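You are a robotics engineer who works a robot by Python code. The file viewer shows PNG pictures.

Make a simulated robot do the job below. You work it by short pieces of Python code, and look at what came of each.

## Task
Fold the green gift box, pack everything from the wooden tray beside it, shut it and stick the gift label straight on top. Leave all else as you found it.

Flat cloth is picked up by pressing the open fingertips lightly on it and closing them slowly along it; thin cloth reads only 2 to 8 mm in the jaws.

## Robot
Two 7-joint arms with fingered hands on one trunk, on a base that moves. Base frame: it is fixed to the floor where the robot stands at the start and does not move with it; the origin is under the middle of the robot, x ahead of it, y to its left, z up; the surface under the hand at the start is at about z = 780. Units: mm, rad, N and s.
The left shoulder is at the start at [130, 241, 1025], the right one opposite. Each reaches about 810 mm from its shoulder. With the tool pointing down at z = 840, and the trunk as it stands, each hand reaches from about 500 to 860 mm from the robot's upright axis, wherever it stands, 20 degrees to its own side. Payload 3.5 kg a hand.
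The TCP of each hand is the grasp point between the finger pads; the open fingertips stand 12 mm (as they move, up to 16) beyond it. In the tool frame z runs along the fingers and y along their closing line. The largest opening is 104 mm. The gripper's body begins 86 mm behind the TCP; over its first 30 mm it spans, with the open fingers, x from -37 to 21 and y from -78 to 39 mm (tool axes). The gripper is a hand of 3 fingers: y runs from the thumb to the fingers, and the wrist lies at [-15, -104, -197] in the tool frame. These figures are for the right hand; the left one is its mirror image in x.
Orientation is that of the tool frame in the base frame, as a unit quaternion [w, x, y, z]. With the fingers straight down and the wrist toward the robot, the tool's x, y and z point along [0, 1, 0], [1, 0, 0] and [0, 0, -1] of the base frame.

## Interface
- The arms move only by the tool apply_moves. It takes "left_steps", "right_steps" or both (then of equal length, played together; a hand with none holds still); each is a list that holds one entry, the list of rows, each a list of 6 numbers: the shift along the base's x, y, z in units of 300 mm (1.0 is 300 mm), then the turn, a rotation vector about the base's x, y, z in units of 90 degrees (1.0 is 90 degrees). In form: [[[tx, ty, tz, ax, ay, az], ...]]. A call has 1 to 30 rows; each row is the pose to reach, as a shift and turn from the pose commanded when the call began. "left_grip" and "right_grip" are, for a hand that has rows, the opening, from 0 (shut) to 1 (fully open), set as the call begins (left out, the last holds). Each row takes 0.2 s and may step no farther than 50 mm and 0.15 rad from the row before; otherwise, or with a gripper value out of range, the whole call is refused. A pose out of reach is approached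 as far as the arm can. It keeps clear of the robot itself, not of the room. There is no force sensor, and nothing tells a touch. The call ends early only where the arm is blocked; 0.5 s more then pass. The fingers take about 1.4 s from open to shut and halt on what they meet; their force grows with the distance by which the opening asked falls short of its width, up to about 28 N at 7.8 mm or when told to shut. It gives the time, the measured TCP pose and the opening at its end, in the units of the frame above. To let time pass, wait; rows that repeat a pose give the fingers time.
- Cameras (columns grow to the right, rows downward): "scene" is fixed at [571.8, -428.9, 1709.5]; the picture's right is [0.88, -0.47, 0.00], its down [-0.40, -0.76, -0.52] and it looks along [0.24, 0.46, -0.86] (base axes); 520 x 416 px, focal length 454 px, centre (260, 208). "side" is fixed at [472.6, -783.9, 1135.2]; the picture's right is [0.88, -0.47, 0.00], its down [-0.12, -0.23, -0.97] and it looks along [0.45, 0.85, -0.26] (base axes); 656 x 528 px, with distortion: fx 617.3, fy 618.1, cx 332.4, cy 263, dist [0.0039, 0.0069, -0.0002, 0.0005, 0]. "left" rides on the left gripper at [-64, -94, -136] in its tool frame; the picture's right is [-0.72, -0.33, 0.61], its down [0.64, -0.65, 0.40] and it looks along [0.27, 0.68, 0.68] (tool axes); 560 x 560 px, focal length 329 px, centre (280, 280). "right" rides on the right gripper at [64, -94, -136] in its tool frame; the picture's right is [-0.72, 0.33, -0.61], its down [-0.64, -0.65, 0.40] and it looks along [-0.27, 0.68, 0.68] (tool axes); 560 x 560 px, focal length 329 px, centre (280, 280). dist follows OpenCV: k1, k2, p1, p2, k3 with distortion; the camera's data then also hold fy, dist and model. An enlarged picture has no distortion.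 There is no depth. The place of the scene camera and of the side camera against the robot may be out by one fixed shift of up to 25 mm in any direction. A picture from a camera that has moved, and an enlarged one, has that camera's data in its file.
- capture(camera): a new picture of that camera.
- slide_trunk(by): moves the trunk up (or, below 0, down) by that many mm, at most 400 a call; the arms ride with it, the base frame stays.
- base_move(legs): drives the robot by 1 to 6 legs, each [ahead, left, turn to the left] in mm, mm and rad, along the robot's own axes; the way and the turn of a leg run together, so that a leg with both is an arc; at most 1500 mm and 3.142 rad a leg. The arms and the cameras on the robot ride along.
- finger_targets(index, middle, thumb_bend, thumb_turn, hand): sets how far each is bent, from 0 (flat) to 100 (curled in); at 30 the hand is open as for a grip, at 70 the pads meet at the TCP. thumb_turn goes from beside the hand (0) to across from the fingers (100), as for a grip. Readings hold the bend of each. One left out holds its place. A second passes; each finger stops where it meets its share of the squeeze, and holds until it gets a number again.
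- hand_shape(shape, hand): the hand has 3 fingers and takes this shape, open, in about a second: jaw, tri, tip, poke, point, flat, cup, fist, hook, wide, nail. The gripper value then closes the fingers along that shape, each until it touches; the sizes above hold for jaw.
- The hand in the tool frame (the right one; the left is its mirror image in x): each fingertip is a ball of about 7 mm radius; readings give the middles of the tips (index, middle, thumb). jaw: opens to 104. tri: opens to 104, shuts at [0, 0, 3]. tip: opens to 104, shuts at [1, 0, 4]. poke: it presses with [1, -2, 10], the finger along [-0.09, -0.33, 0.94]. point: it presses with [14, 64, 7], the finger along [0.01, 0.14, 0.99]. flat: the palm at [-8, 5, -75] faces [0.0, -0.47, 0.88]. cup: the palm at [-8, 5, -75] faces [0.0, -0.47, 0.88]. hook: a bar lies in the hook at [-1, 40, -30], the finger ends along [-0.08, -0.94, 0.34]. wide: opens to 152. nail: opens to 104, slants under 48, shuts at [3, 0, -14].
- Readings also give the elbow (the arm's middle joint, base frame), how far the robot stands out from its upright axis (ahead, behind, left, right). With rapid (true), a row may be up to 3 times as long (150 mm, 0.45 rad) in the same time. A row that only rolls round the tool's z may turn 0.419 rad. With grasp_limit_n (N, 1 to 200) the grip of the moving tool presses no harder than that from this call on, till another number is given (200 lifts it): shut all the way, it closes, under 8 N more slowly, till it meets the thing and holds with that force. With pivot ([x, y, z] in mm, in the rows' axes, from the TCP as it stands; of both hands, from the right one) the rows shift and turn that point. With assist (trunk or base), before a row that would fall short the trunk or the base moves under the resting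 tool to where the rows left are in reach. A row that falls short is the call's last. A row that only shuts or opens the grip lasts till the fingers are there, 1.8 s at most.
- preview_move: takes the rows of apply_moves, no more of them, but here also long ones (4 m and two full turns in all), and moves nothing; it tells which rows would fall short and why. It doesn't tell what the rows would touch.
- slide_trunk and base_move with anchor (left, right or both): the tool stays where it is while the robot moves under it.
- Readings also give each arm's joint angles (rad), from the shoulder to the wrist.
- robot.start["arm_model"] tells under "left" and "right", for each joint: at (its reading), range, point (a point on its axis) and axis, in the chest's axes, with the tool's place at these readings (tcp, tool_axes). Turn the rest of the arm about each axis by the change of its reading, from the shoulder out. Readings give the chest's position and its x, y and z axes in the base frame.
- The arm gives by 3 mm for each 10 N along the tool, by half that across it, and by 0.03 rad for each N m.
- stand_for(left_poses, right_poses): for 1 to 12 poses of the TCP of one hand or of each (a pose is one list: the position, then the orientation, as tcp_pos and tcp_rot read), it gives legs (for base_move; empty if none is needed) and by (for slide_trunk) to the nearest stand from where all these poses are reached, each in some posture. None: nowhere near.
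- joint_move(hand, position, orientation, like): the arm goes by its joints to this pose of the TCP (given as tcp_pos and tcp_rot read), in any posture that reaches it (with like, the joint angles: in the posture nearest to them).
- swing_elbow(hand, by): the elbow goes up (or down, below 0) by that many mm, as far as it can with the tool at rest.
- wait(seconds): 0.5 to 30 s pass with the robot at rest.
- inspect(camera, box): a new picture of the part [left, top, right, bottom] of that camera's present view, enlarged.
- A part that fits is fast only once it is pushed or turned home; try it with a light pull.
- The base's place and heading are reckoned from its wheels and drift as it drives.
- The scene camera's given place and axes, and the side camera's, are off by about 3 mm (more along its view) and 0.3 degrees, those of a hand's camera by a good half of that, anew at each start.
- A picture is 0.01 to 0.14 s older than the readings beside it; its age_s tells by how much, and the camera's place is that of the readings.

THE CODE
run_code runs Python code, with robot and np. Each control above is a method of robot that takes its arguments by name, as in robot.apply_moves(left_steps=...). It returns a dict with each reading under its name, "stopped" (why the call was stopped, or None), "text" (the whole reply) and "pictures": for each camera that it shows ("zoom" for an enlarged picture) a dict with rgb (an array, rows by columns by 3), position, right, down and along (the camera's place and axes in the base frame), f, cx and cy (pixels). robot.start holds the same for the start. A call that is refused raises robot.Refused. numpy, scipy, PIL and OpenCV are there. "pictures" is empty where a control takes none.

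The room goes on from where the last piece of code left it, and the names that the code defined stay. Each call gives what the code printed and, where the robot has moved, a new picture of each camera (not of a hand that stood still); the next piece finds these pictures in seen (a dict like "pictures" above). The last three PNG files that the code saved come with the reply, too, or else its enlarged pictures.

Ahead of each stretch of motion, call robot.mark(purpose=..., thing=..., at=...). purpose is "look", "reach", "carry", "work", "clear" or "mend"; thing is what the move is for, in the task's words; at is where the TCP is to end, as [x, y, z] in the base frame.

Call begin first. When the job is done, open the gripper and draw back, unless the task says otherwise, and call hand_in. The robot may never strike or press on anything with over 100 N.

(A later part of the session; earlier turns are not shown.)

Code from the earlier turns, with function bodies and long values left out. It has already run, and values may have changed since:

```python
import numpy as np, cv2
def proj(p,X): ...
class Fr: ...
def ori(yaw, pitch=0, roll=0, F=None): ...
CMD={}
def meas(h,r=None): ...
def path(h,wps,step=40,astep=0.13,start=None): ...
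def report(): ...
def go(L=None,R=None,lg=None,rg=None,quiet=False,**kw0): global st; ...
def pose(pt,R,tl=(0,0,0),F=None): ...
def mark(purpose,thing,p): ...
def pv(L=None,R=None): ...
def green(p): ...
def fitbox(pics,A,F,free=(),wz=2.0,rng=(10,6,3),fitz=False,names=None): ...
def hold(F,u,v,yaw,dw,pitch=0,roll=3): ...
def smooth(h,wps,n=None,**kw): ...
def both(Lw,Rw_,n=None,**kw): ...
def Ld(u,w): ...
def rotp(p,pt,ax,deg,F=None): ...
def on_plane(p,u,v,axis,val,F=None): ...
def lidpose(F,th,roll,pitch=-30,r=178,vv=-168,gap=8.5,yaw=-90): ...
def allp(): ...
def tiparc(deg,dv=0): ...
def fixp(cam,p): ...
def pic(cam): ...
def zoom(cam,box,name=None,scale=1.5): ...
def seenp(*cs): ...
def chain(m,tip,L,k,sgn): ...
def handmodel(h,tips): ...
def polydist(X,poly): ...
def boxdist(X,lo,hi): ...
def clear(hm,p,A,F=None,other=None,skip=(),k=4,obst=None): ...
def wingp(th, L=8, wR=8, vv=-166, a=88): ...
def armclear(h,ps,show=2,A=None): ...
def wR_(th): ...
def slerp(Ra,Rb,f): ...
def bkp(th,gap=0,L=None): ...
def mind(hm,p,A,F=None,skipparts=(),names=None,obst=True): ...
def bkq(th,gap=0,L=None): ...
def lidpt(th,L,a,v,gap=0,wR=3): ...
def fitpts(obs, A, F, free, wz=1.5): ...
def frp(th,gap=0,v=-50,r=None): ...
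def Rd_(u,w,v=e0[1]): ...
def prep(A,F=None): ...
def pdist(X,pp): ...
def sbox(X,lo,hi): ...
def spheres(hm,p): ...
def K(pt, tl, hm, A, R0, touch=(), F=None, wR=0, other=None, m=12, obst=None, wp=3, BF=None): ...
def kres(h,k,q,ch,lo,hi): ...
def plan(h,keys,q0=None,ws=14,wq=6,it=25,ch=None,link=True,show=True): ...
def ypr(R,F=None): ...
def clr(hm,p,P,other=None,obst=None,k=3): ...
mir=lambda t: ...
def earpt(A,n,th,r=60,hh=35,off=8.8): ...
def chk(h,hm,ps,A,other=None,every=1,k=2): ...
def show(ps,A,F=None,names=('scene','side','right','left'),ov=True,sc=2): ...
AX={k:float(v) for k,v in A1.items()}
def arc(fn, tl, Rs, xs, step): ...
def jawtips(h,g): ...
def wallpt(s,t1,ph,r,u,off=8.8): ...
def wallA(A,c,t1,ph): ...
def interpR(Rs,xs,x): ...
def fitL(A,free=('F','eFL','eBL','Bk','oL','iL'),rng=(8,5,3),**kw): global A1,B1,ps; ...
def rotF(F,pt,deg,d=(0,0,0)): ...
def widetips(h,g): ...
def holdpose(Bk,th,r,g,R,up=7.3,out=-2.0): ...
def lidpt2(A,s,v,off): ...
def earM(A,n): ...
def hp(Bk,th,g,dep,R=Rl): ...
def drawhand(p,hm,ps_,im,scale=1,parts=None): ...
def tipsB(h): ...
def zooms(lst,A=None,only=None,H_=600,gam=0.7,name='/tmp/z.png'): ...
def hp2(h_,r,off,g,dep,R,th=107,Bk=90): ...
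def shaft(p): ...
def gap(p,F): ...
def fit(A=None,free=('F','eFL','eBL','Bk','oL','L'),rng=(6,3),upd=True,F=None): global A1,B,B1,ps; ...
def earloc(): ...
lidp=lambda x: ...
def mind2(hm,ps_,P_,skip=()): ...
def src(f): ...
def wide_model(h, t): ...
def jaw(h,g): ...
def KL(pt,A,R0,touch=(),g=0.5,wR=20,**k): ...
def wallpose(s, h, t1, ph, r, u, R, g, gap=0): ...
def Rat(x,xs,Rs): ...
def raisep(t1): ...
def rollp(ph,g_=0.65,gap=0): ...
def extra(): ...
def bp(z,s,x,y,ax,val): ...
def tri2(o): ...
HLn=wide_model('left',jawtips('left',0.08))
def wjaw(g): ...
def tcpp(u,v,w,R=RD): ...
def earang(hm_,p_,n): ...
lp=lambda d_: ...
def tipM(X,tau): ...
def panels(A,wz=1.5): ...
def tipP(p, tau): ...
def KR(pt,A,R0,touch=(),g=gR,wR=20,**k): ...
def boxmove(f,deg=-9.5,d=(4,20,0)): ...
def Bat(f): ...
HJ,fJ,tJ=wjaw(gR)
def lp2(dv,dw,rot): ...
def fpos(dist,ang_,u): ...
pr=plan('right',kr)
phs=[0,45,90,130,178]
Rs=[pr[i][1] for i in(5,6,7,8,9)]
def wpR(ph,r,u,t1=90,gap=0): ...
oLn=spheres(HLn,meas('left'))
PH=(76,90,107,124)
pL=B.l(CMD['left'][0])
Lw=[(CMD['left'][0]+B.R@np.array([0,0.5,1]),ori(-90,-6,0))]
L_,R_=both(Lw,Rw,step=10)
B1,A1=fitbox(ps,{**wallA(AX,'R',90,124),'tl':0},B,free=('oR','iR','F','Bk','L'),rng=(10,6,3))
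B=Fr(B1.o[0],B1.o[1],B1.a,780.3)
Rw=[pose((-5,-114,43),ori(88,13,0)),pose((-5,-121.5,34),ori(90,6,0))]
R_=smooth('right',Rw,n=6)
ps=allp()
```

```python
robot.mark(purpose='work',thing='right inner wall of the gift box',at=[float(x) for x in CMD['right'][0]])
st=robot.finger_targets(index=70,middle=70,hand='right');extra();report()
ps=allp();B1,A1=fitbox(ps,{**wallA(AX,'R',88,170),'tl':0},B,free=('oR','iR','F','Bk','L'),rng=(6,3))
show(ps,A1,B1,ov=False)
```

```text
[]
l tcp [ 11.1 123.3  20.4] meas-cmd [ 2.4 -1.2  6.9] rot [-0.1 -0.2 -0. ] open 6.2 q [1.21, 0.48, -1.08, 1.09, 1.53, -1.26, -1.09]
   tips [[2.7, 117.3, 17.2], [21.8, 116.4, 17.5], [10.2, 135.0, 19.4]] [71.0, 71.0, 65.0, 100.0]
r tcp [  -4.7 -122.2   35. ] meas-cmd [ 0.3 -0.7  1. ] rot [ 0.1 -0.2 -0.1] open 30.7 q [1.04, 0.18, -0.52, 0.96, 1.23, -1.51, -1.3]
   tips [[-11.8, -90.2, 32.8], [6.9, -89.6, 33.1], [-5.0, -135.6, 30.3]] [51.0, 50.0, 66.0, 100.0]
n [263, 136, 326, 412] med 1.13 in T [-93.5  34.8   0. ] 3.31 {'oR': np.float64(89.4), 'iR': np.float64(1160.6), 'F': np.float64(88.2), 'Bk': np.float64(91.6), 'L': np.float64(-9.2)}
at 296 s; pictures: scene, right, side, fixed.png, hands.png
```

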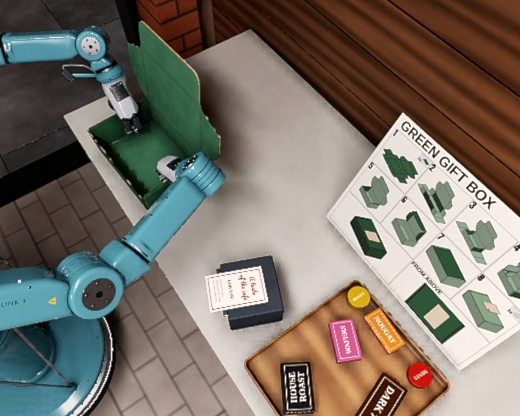

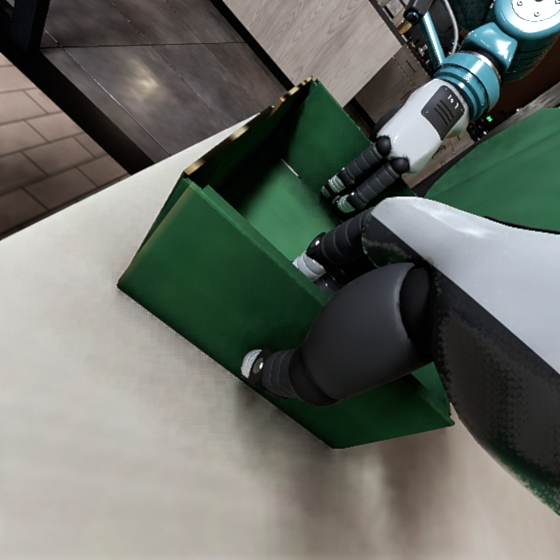

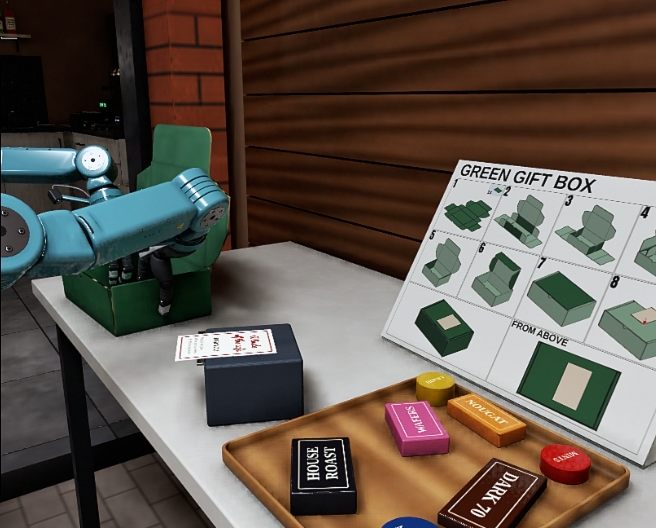

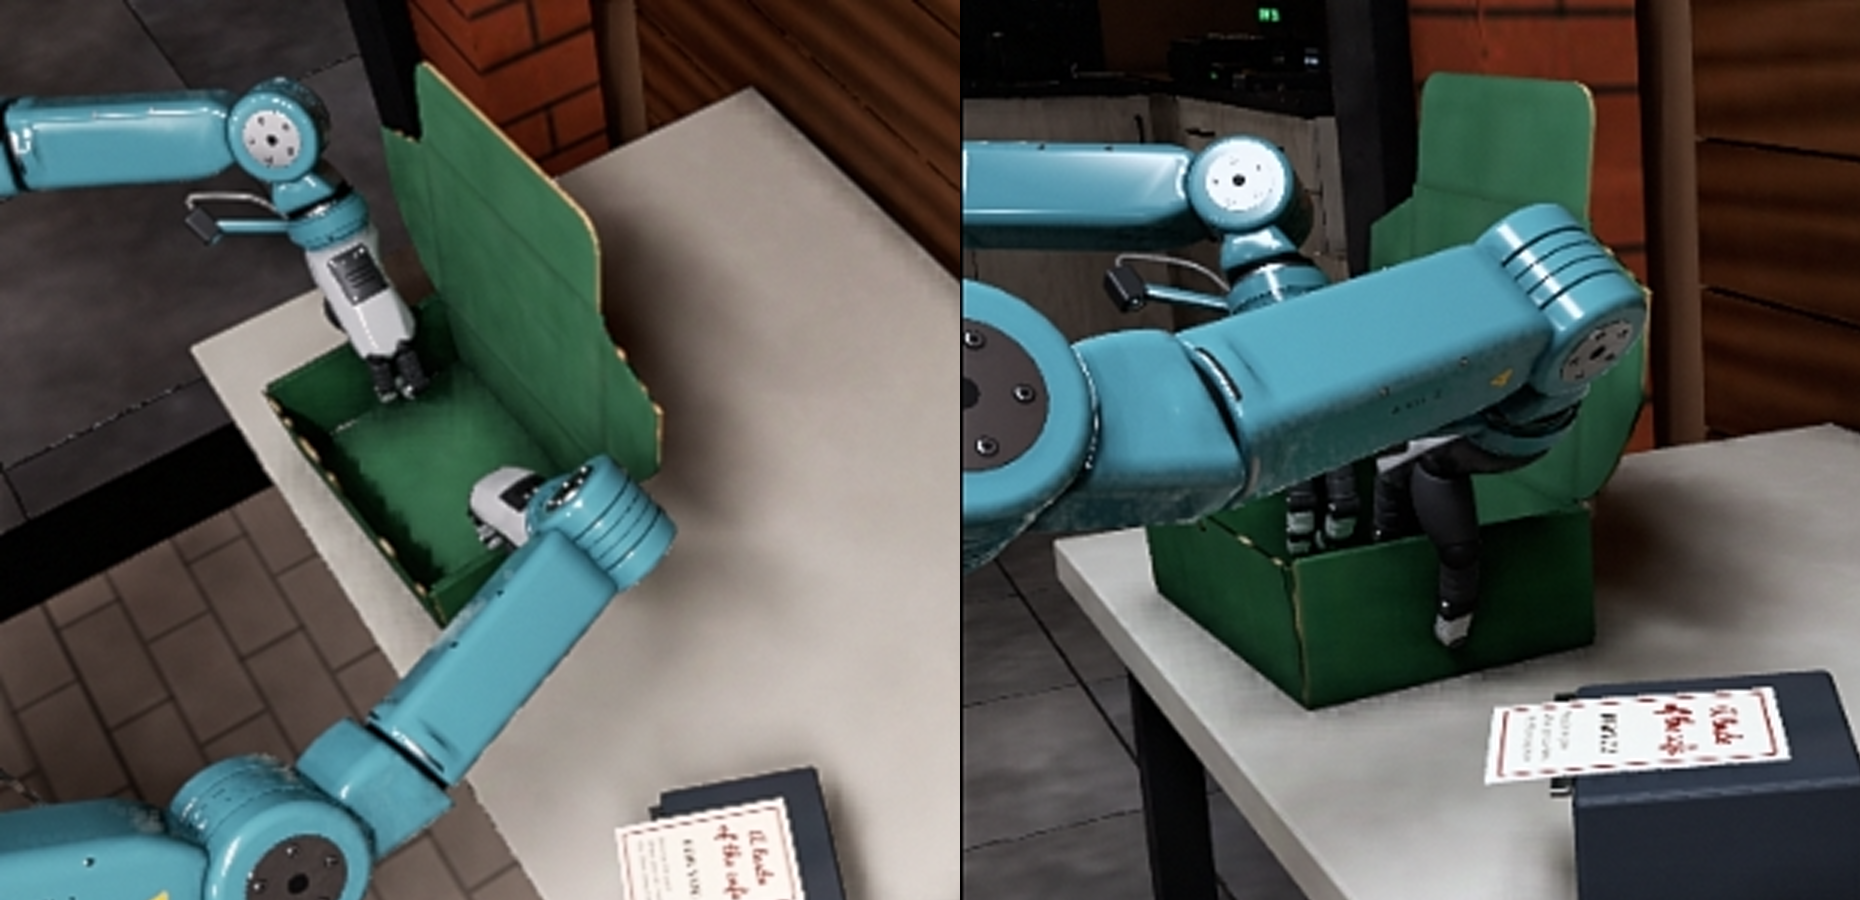

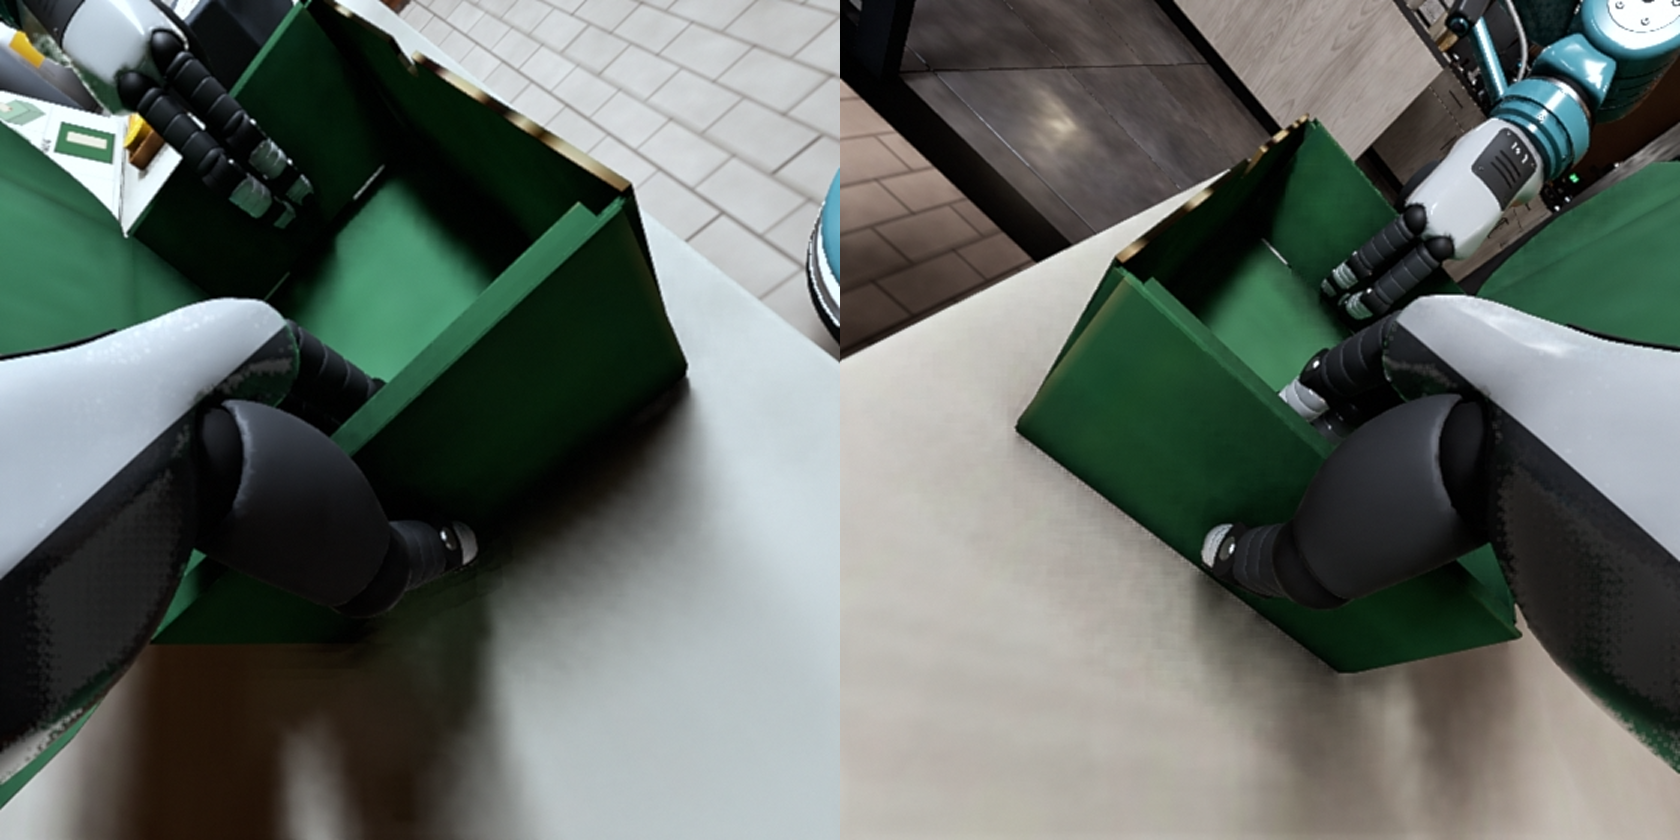

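```python
report()
st=robot.finger_targets(index=70,middle=70,hand='right');extra();report()
zooms([('left',(130,40,330,240)),('right',(130,130,330,330))],gam=0.55)
```

```text
l tcp [ 11.1 123.3  20.4] meas-cmd [ 2.4 -1.2  6.9] rot [-0.1 -0.2 -0. ] open 6.2 q [1.21, 0.48, -1.08, 1.09, 1.53, -1.26, -1.09]
   tips [[2.7, 117.3, 17.2], [21.8, 116.4, 17.5], [10.2, 135.0, 19.4]] [71.0, 71.0, 65.0, 100.0]
r tcp [  -4.7 -122.2   35. ] meas-cmd [ 0.3 -0.7  1. ] rot [ 0.1 -0.2 -0.1] open 30.7 q [1.04, 0.18, -0.52, 0.96, 1.23, -1.51, -1.3]
   tips [[-11.8, -90.2, 32.8], [6.9, -89.6, 33.1], [-5.0, -135.6, 30.3]] [51.0, 50.0, 66.0, 100.0]
[]
l tcp [ 10.4 123.4  20.3] meas-cmd [ 1.7 -1.1  6.8] rot [-0.1 -0.1 -0.2] open 6.0 q [1.21, 0.48, -1.08, 1.09, 1.53, -1.27, -1.09]
   tips [[5.5, 118.4, 17.5], [21.1, 116.5, 17.4], [11.0, 135.6, 19.6]] [71.0, 71.0, 66.0, 100.0]
r tcp [  -4.8 -122.1   34.9] meas-cmd [ 0.2 -0.6  0.9] rot [ 0.1 -0.2 -0.1] open 22.9 q [1.04, 0.18, -0.52, 0.96, 1.23, -1.51, -1.3]
   tips [[-12.2, -97.5, 33.1], [6.5, -97.2, 32.2], [-4.7, -134.9, 30.6]] [56.0, 56.0, 65.0, 100.0]
at 297 s; pictures: scene, right, side, z.png
```

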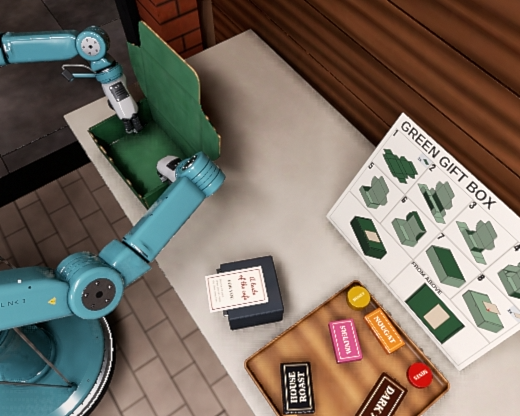

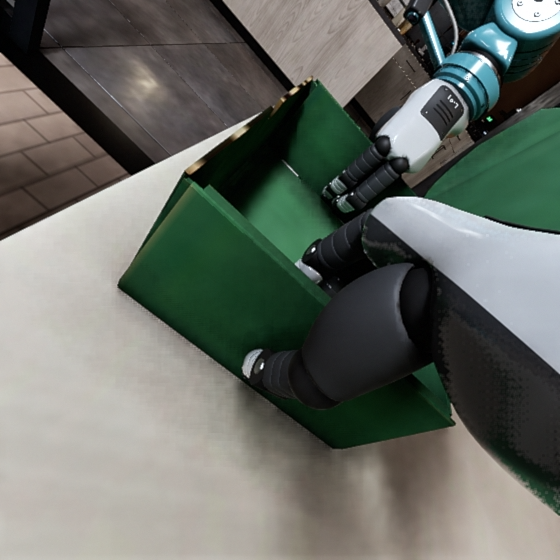

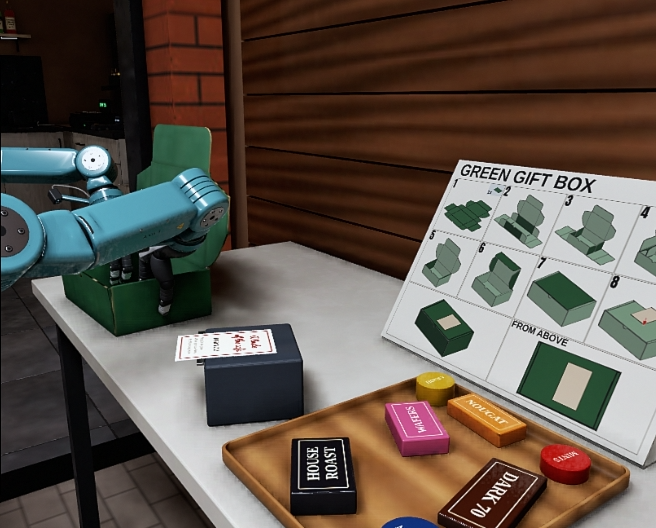

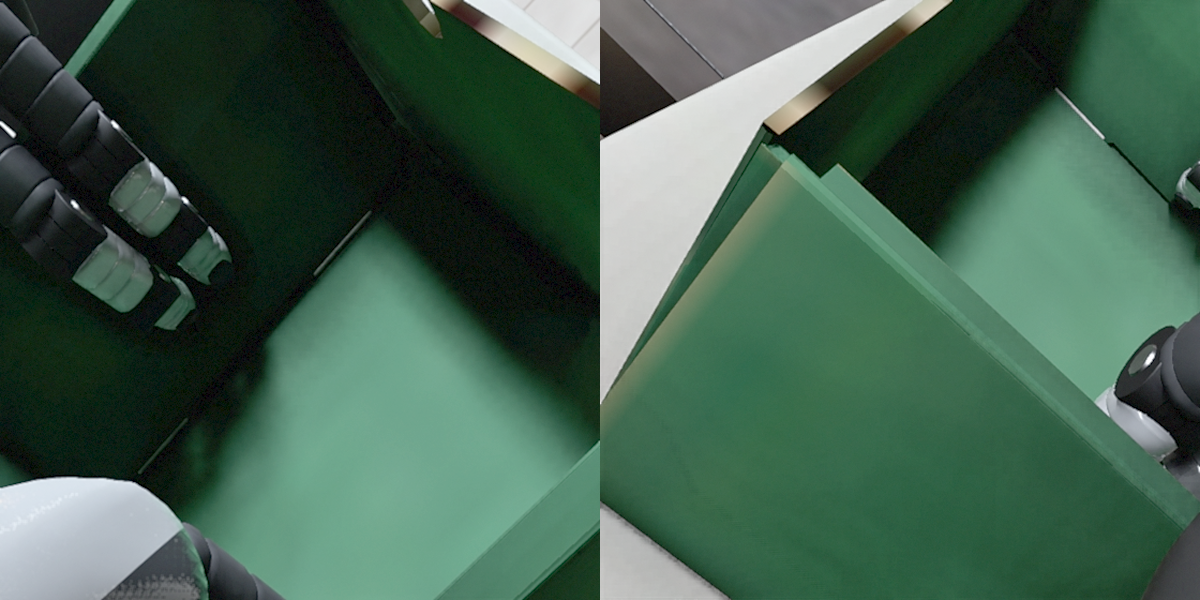

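```python
Rw=[pose((-4,-122,27),ori(90,4,0))]
R_=smooth('right',Rw,n=5)
print(len(R_),pv(None,R_))
mark('work','right inner wall of the gift box',R_[-1])
go(None,R_,rg=0,grasp_limit_n=200)
zooms([('left',(130,40,330,240)),('right',(150,130,350,330))],gam=0.5)
```

```text
5 ok
["right joints allow a turn about the tool's z of: [3.316, -0.349]"]
l tcp [ 10.7 124.9  20.6] meas-cmd [2.  0.4 7.1] rot [-0.1 -0.2 -0. ] open 6.2 q [1.21, 0.48, -1.08, 1.08, 1.53, -1.26, -1.09]
   tips [[5.8, 119.8, 17.8], [21.6, 118.6, 18.0], [11.3, 137.1, 19.9]] [71.0, 71.0, 66.0, 100.0]
r tcp [  -4.1 -125.2   30.9] meas-cmd [-0.1 -3.2  3.9] rot [ 0.2 -0.3 -0.4] open 14.3 q [1.05, 0.18, -0.53, 0.96, 1.21, -1.5, -1.29]
   tips [[-9.8, -112.9, 29.8], [5.6, -112.7, 30.6], [-4.6, -131.5, 29.2]] [69.0, 68.0, 67.0, 100.0]
at 299 s; pictures: scene, right, side, z.png
```

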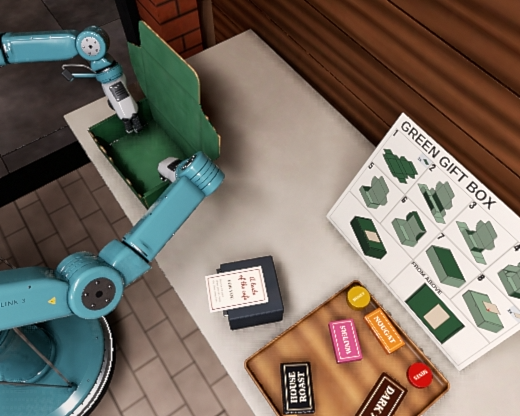

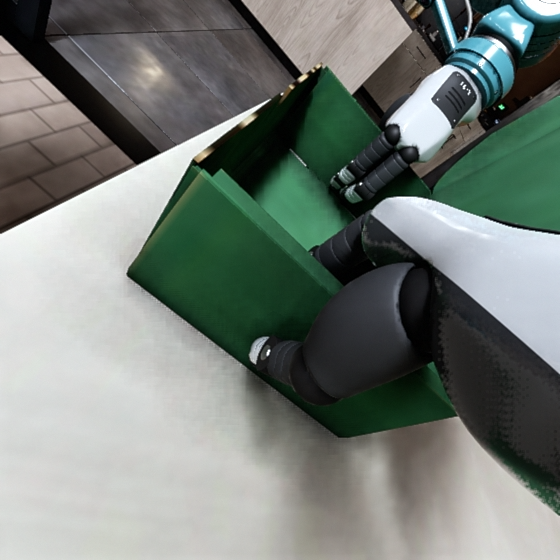

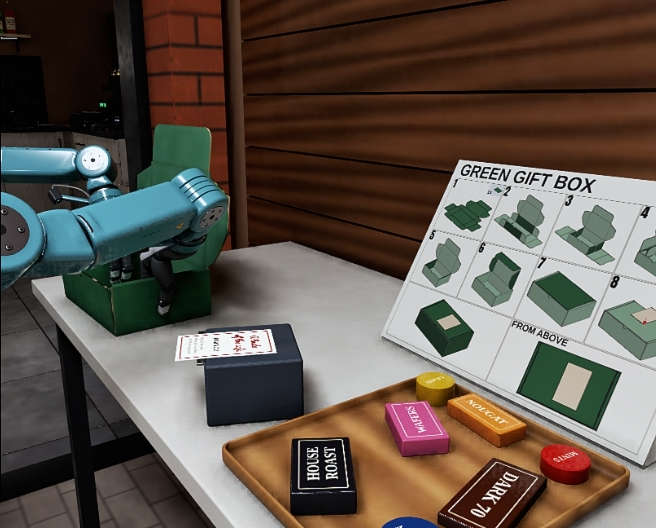

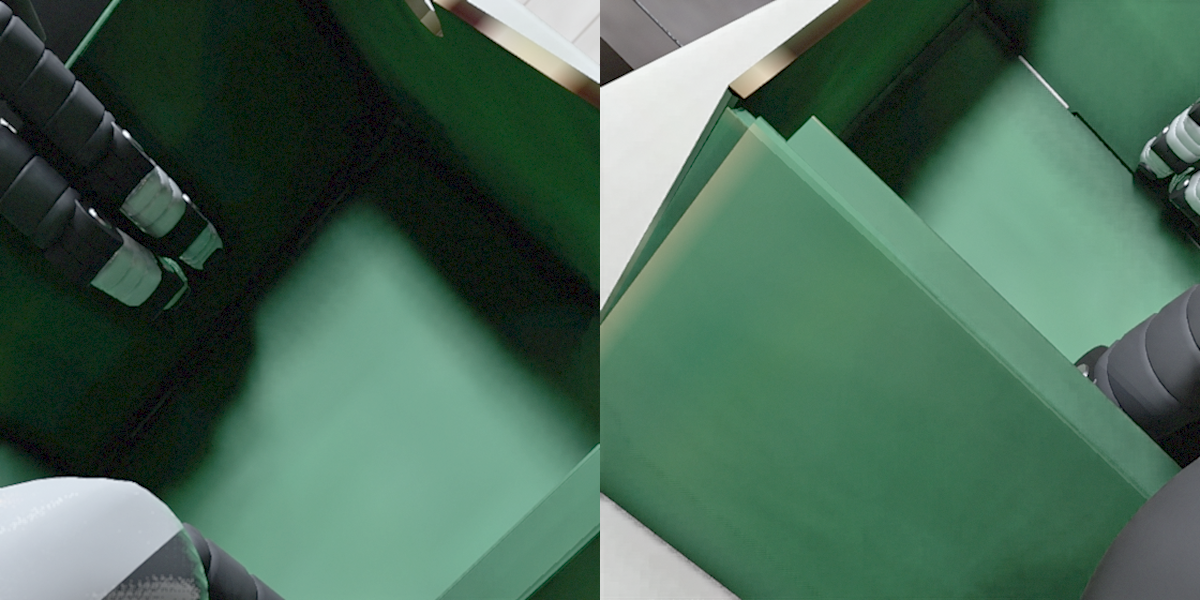

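```python
AX.update(oR=90,sR=55,iR=125,eFR=90,eBR=90,F=88)
ps=allp();B1,A1=fitbox(ps,AX,B,free=('oR','F','Bk','L'),rng=(4,3))
B=Fr(B1.o[0],B1.o[1],B1.a,780.3);report()
tR=np.array(st['right_fingertips']);HRn=wide_model('right',tR);oRn=spheres(HRn,meas('right'))
HL65,fL65,tL65=jaw('left',0.65)
for u in(-50,-56):
  for yaw in(-88,-80):
    p=pose((u,-122,95),ori(yaw,8,0),fL65);print(u,yaw,clr(HL65,p,prep(AX),oRn,k=5))
zooms([('right',(170,140,270,240)),('side',(90,240,190,340))],A=AX,gam=0.6)
```

```text
n [259, 135, 311, 404] med 1.12 in T [-92.2  36.    0. ] 3.51 {'oR': np.float64(91.1), 'F': np.float64(87.4), 'Bk': np.float64(90.4), 'L': np.float64(-7.2)}
l tcp [ 10.2 124.8  20.6] meas-cmd [2.  0.4 7.1] rot [-0.1 -0.2 -0. ] open 6.2 q [1.21, 0.48, -1.08, 1.08, 1.53, -1.26, -1.09]
   tips [[5.3, 119.7, 17.8], [21.1, 118.5, 18.0], [10.8, 137.0, 19.9]] [71.0, 71.0, 66.0, 100.0]
r tcp [  -4.2 -125.3   30.9] meas-cmd [-0.1 -3.2  3.9] rot [ 0.2 -0.3 -0.4] open 14.3 q [1.05, 0.18, -0.53, 0.96, 1.21, -1.5, -1.29]
   tips [[-9.9, -113.1, 29.8], [5.5, -112.8, 30.6], [-4.7, -131.6, 29.2]] [69.0, 68.0, 67.0, 100.0]
-50 -88 iR/mid3:1 other/mid1:1 oR/mid3:5 eFR/idx3:9 F/th3:20
-50 -80 other/mid1:1 iR/mid3:1 oR/idx3:5 F/th3:8 eFR/idx3:9
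-56 -88 iR/mid3:1 oR/mid3:5 other/mid1:7 eFR/idx3:8 F/th3:14
-56 -80 iR/mid3:1 F/th3:3 oR/idx3:5 other/mid1:6 eFR/idx3:8
at 299 s; pictures: z.png
```

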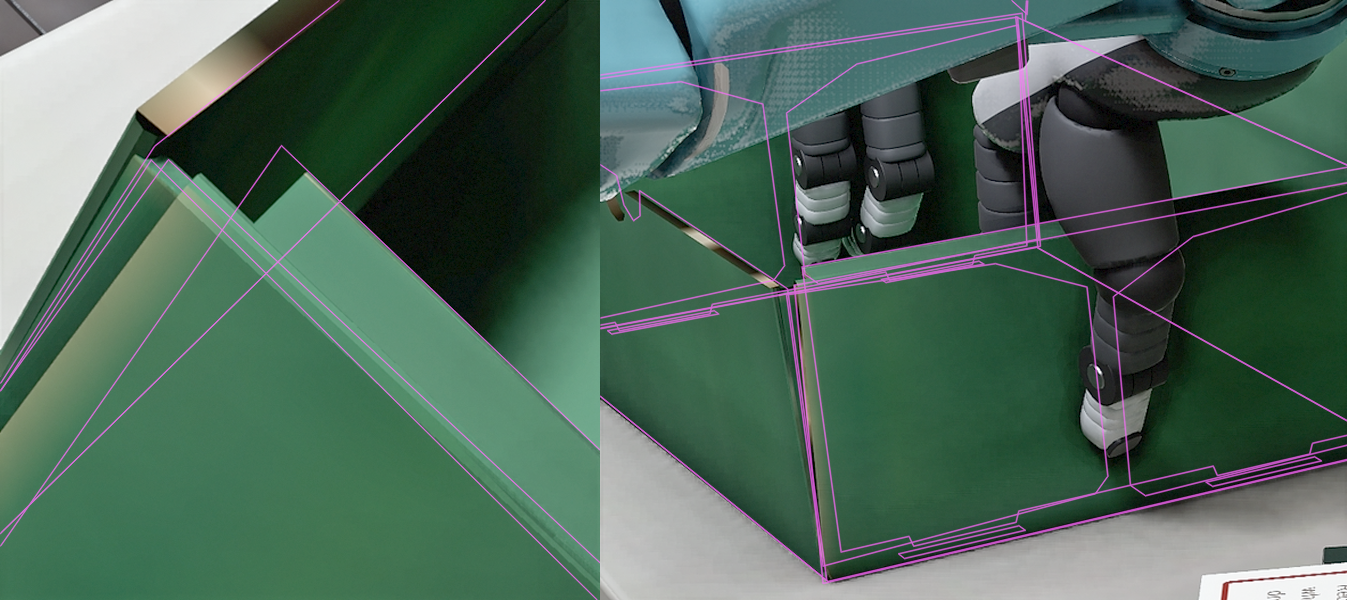

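```python
Rp=ori(-88,8,0)
pP=pose((-53,-120,104),Rp,fL65)
Lw=[pose((10,125,60),ori(-90,-4,0)),pose((5,118,104),ori(-90,0,0)),pose((-25,50,122),ori(-89,4,0)),pose((-50,-95,118),Rp,fL65),pP]
L_=smooth('left',Lw,step=28)
print(len(L_),pv(L_,None))
chk('left',HL65,L_,AX,other=(HRn,[meas('right')]),k=3)
```

```text
12 ok
  l 0 [  9. 125.  30.] oL/th1:4 base/mid3:8 iL/th1:9
  l 1 [  9. 124.  57.] oL/th2:14 iL/th2:20 eBL/th2:20
  l 2 [  7. 121.  83.] oL/th2:19 iL/th2:24 eBL/th2:30
  l 3 [  1. 108. 105.] oL/th3:18 iL/th3:23 eFL/th3:31
  l 4 [-10.  84. 113.] oL/th3:15 iL/th3:15 eFL/th3:25
  l 5 [-20.  60. 119.] iL/th3:25 oL/th3:29 eFL/th3:32
  l 6 [-29.  35. 121.] iL/th3:45 oL/th3:50 eFL/th3:51
  l 7 [-36.   9. 121.] other/mid2:45 F/th3:46 iL/th3:68
  l 8 [-44. -17. 120.] other/mid2:24 F/th3:39 iR/mid2:63
  l 9 [-51. -43. 118.] other/mid2:9 F/th3:33 iR/mid3:41
  l 10 [-56. -68. 111.] other/mid2:6 iR/mid3:19 F/th3:24
  l 11 [-57. -79. 105.] other/mid2:5 iR/mid3:10 oR/mid3:14
at 299 s; pictures: scene, side
```

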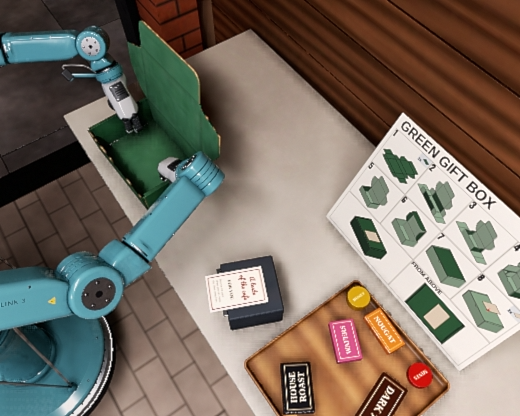

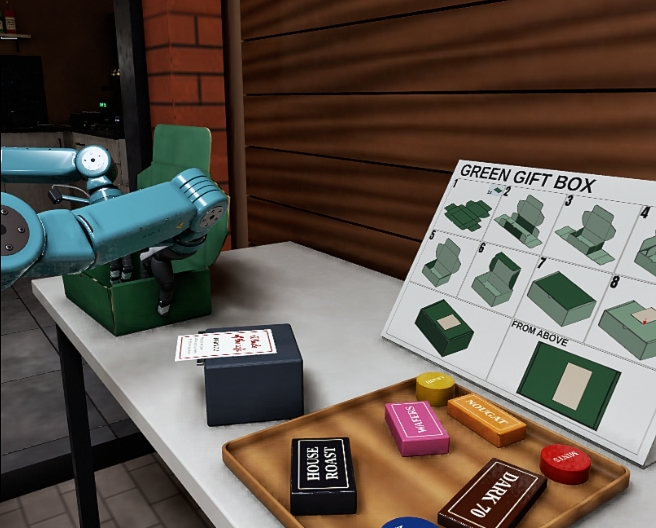

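```python
L_=[pose((10,125,20),ori(-90,-6,0))]+L_
mark('reach','top strip of the right wall of the gift box',L_[-1])
go(L_,None,lg=0.65)
ps=allp();B1,A1=fitbox(ps,AX,B,free=('oR','F','Bk','L'),rng=(4,3))
zooms([('right',(150,100,350,300)),('side',(70,200,220,350)),('left',(200,200,400,400))],gam=0.6)
```

```text
["left joints allow a turn about the tool's z of: [1.047, -3.142]"]
l tcp [-56.3 -78.4 103.2] meas-cmd [ 0.7  0.3 -1.8] rot [ 0.2  0.3 -0.2] open 68.1 q [1.22, 0.27, -1.1, 1.41, 1.43, -1.1, -0.58]
   tips [[-61.0, -118.9, 105.5], [-43.5, -119.4, 104.8], [-57.4, -38.2, 95.3]] [44.0, 44.0, 44.0, 99.0]
r tcp [  -2.9 -121.5   30.2] meas-cmd [1.3 0.6 3.2] rot [ 0.1 -0.  -0.2] open 13.5 q [1.05, 0.17, -0.54, 0.94, 1.21, -1.5, -1.29]
   tips [[-7.7, -107.7, 27.8], [8.4, -108.6, 30.5], [-2.7, -126.1, 29.2]] [67.0, 67.0, 68.0, 100.0]
n [200, 109, 309, 398] med 1.07 in T [-90.5  37.    0. ] 3.86 {'oR': np.float64(93.8), 'F': np.float64(87.2), 'Bk': np.float64(92.1), 'L': np.float64(-8.9)}
at 302 s; pictures: scene, right, left, side, z.png
```

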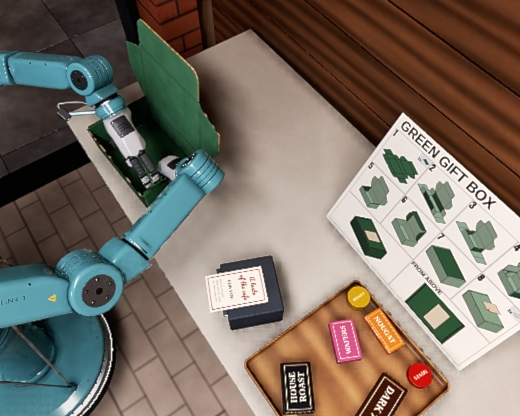

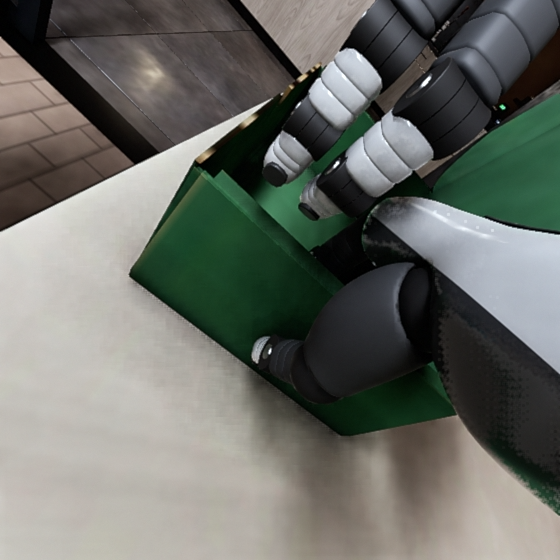

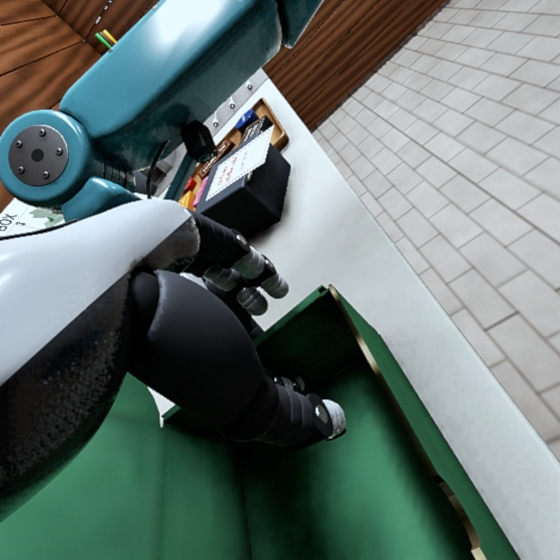

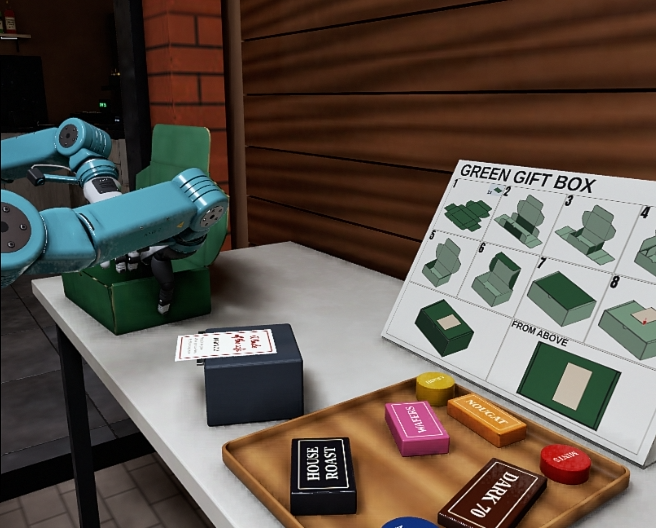

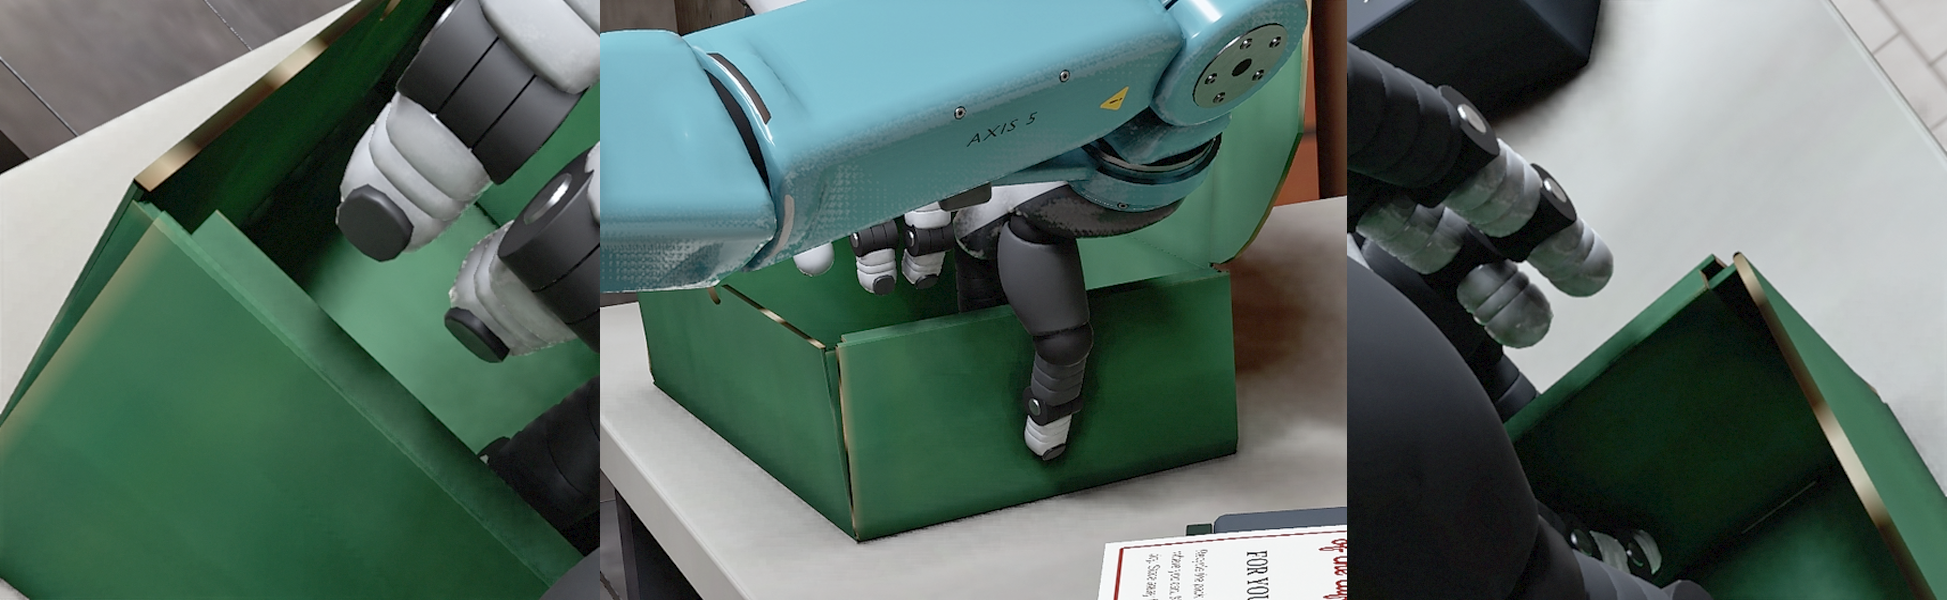

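```python
B=Fr(B1.o[0],B1.o[1],B1.a,780.3);report()
zs=zooms([('right',(185,145,265,225)),('left',(270,265,350,345)),('side',(105,265,155,315))],gam=0.6)
print([z['rgb'].shape for z in zs])
```

```text
l tcp [-58.4 -79.  103.2] meas-cmd [ 0.7  0.3 -1.8] rot [ 0.2  0.3 -0.2] open 68.1 q [1.22, 0.27, -1.1, 1.41, 1.43, -1.1, -0.58]
   tips [[-63.4, -119.4, 105.5], [-46.0, -120.0, 104.8], [-59.3, -38.8, 95.3]] [44.0, 44.0, 44.0, 99.0]
r tcp [  -5.3 -122.4   30.2] meas-cmd [1.3 0.6 3.2] rot [ 0.1 -0.  -0.2] open 13.5 q [1.05, 0.17, -0.54, 0.94, 1.21, -1.5, -1.29]
   tips [[-10.1, -108.5, 27.8], [6.0, -109.6, 30.5], [-5.1, -126.9, 29.2]] [67.0, 67.0, 68.0, 100.0]
[(560, 560, 3), (560, 560, 3), (527, 656, 3)]
at 302 s; pictures: z.png
```

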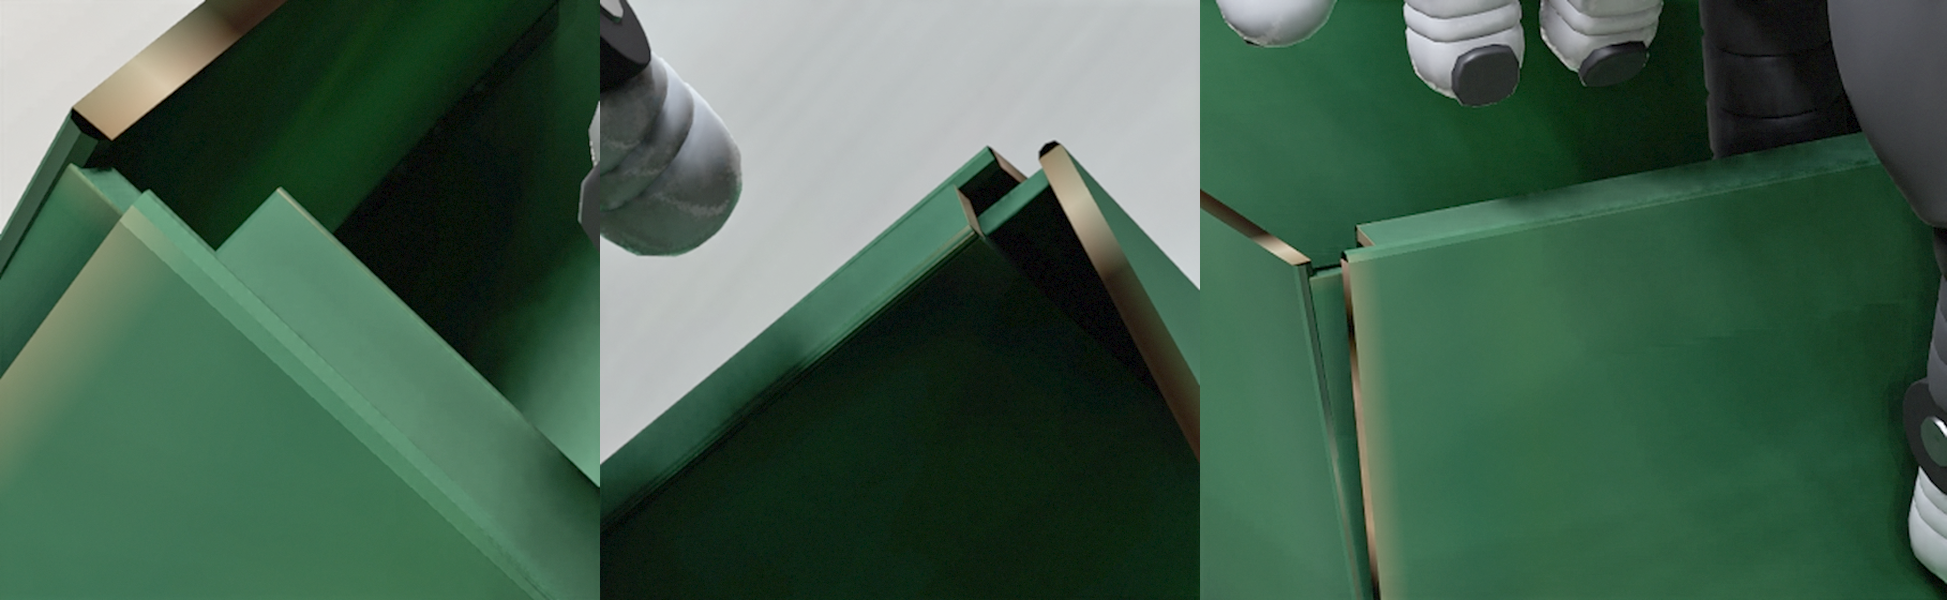

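```python
def triz(zs,pts,H_=600,F=None):
    # pts: pixel coords in the side-by-side picture (None to skip)
    x0=0;A_=np.zeros((3,3));b_=np.zeros(3);rays=[]
    for z,pt in zip(zs,pts):
        s=H_/z['rgb'].shape[0];wd=int(round(z['rgb'].shape[1]*s))
        if pt is not None:
            uv=np.array([(pt[0]-x0)/s,pt[1]/s]);d=z['along']+z['right']*(uv[0]-z['cx'])/z['f']+z['down']*(uv[1]-z['cy'])/z['f'];d/=np.linalg.norm(d)
            M=np.eye(3)-np.outer(d,d);A_+=M;b_+=M@z['position'];rays.append((M,z['position']))
        x0+=wd
    X=np.linalg.solve(A_,b_);return np.round((F or B).l(X),1),[round(float(np.linalg.norm(M@(X-o))),1) for M,o in rays]
print('strip inner top corner',triz(zs,[(279,188),(974,230),(1357,226)]),triz(zs,[(279,188),(974,230),None]))
print('outer wall top corner',triz(zs,[(148,190),(990,146),None]))
print('front wall corner',triz(zs,[(73,108),(1056,143),(1297,264)]))
for h in('left','right'):
    p,R=meas(h);X=np.array(st[h+'_fingertips'])@R.T+p
    for z,c in zip(zs,('right','left','side')): print(h,c,np.round(proj(z,X)*600/z['rgb'].shape[0]).tolist())
```

```text
strip inner top corner (array([ -77.9, -114.1,   82.6]), [0.3, 0.3, 0.5]) (array([ -78. , -114.1,   82.3]), [0.0, 0.0])
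outer wall top corner (array([ -82.3, -121.4,   81.8]), [0.1, 0.1])
front wall corner (array([ -87.3, -118.3,   80.5]), [0.4, 0.2, 0.4])
left right [[747.0, 130.0], [997.0, 414.0], [990.0, -138.0]]
left left [[49.0, 166.0], [-97.0, 294.0], [404.0, 1146.0]]
left side [[266.0, 46.0], [401.0, 30.0], [82.0, -10.0]]
right right [[627.0, 1308.0], [802.0, 1433.0], [612.0, 1533.0]]
right left [[195.0, 917.0], [61.0, 983.0], [109.0, 792.0]]
right side [[672.0, 514.0], [785.0, 472.0], [763.0, 531.0]]
at 302 s; pictures: none, as the robot has not moved
```

```python
zs=zooms([('left',(300,335,380,415)),('left',(325,355,365,395))],gam=0.4,H_=800)
z=zs[0]
for u in(-57,-29):
  for v,w in[(-114,3),(-114,0),(-114,6)]:
    print(u,v,w,np.round(proj(z,B.w(np.array([[u,v,w]],float)))*800/560))
```

```text
-57 -114 3 [[584. 241.]]
-57 -114 0 [[604. 254.]]
-57 -114 6 [[564. 227.]]
-29 -114 3 [[308. 433.]]
-29 -114 0 [[329. 445.]]
-29 -114 6 [[287. 421.]]
at 302 s; pictures: z.png
```

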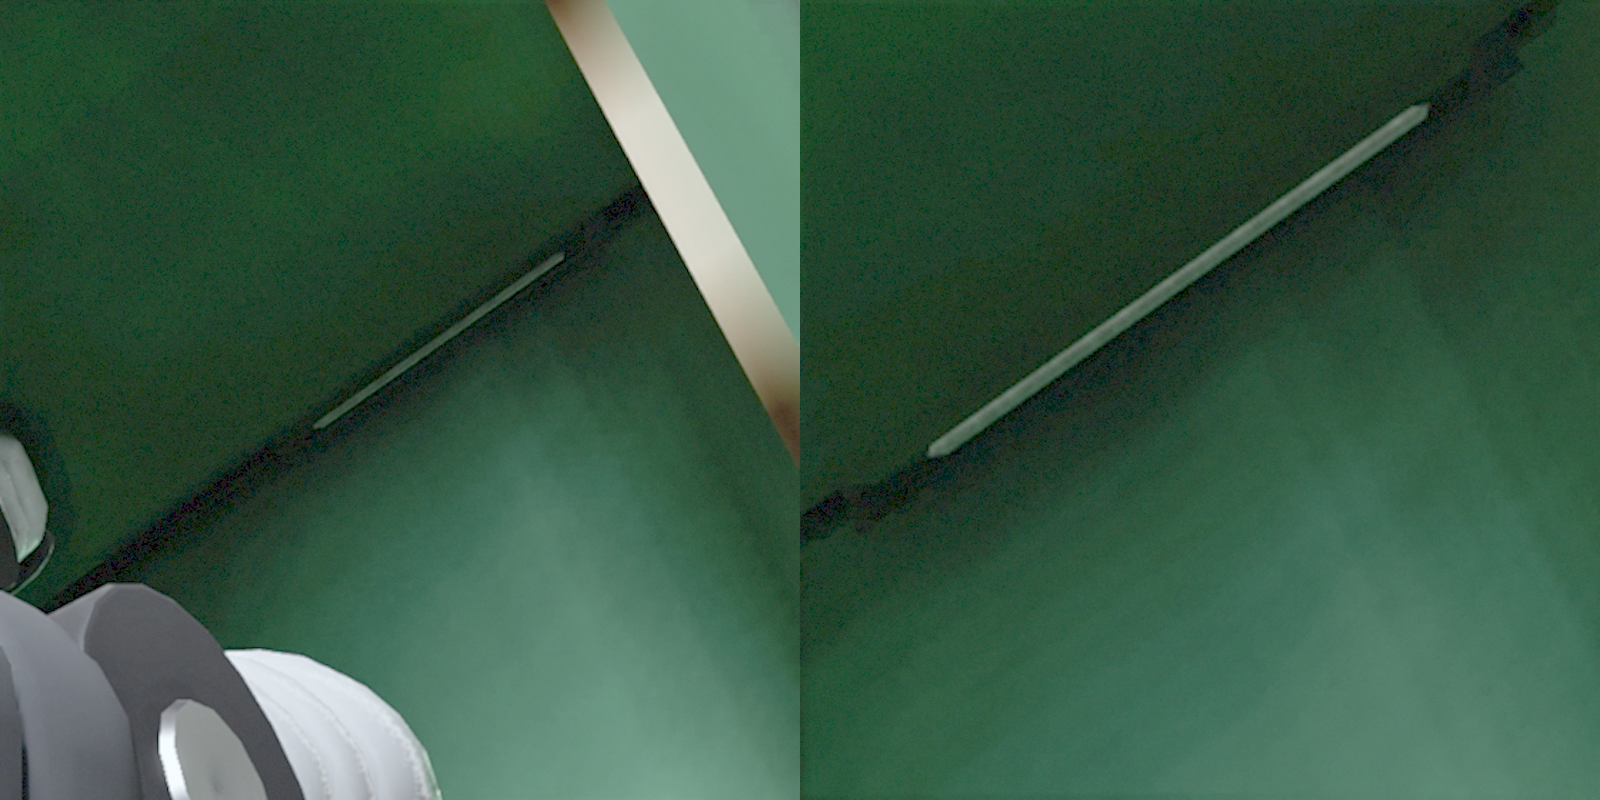

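```python
Lw=[pose((-54,-117,92),Rp,fL65),pose((-54,-117,77),Rp,fL65)]
L_=path('left',[(*Lw[0],8),(*Lw[1],4)])
print(len(L_),pv(L_,None))
mark('work','top strip of the right wall of the gift box',L_[-1])
go(L_,None)
def zpt(c,X,half,F=None):
    p=dict(zip(('right','left','scene','side'),ps))[c];uv=proj(p,(F or B).w(np.array([X],float)))[0];return (c,tuple(int(round(x)) for x in(uv[0]-half,uv[1]-half,uv[0]+half,uv[1]+half)))
ps=allp()
zs=zooms([zpt('left',(-43,-114,3),24),zpt('left',(-75,-116,82),40),zpt('side',(-60,-120,70),30)],gam=0.45)
```

```text
6 ok
["left joints allow a turn about the tool's z of: [1.047, -2.269]"]
l tcp [-57.6 -76.6  87.1] meas-cmd [ 0.1 -0.9  9.1] rot [-1.4 -0.5 -0.1] open 68.9 q [1.18, 0.28, -1.09, 1.4, 1.43, -1.05, -0.63]
   tips [[-62.5, -116.9, 90.5], [-46.0, -116.3, 90.9], [-58.6, -35.2, 76.9]] [44.0, 45.0, 43.0, 99.0]
r tcp [  -5.  -122.3   30.1] meas-cmd [1.6 0.6 3.1] rot [ 0.1 -0.  -0.3] open 13.5 q [1.05, 0.17, -0.54, 0.94, 1.21, -1.5, -1.29]
   tips [[-11.1, -108.8, 28.5], [5.0, -109.0, 31.0], [-5.1, -128.5, 27.8]] [67.0, 68.0, 68.0, 100.0]
at 303 s; pictures: scene, left, side, z.png
```

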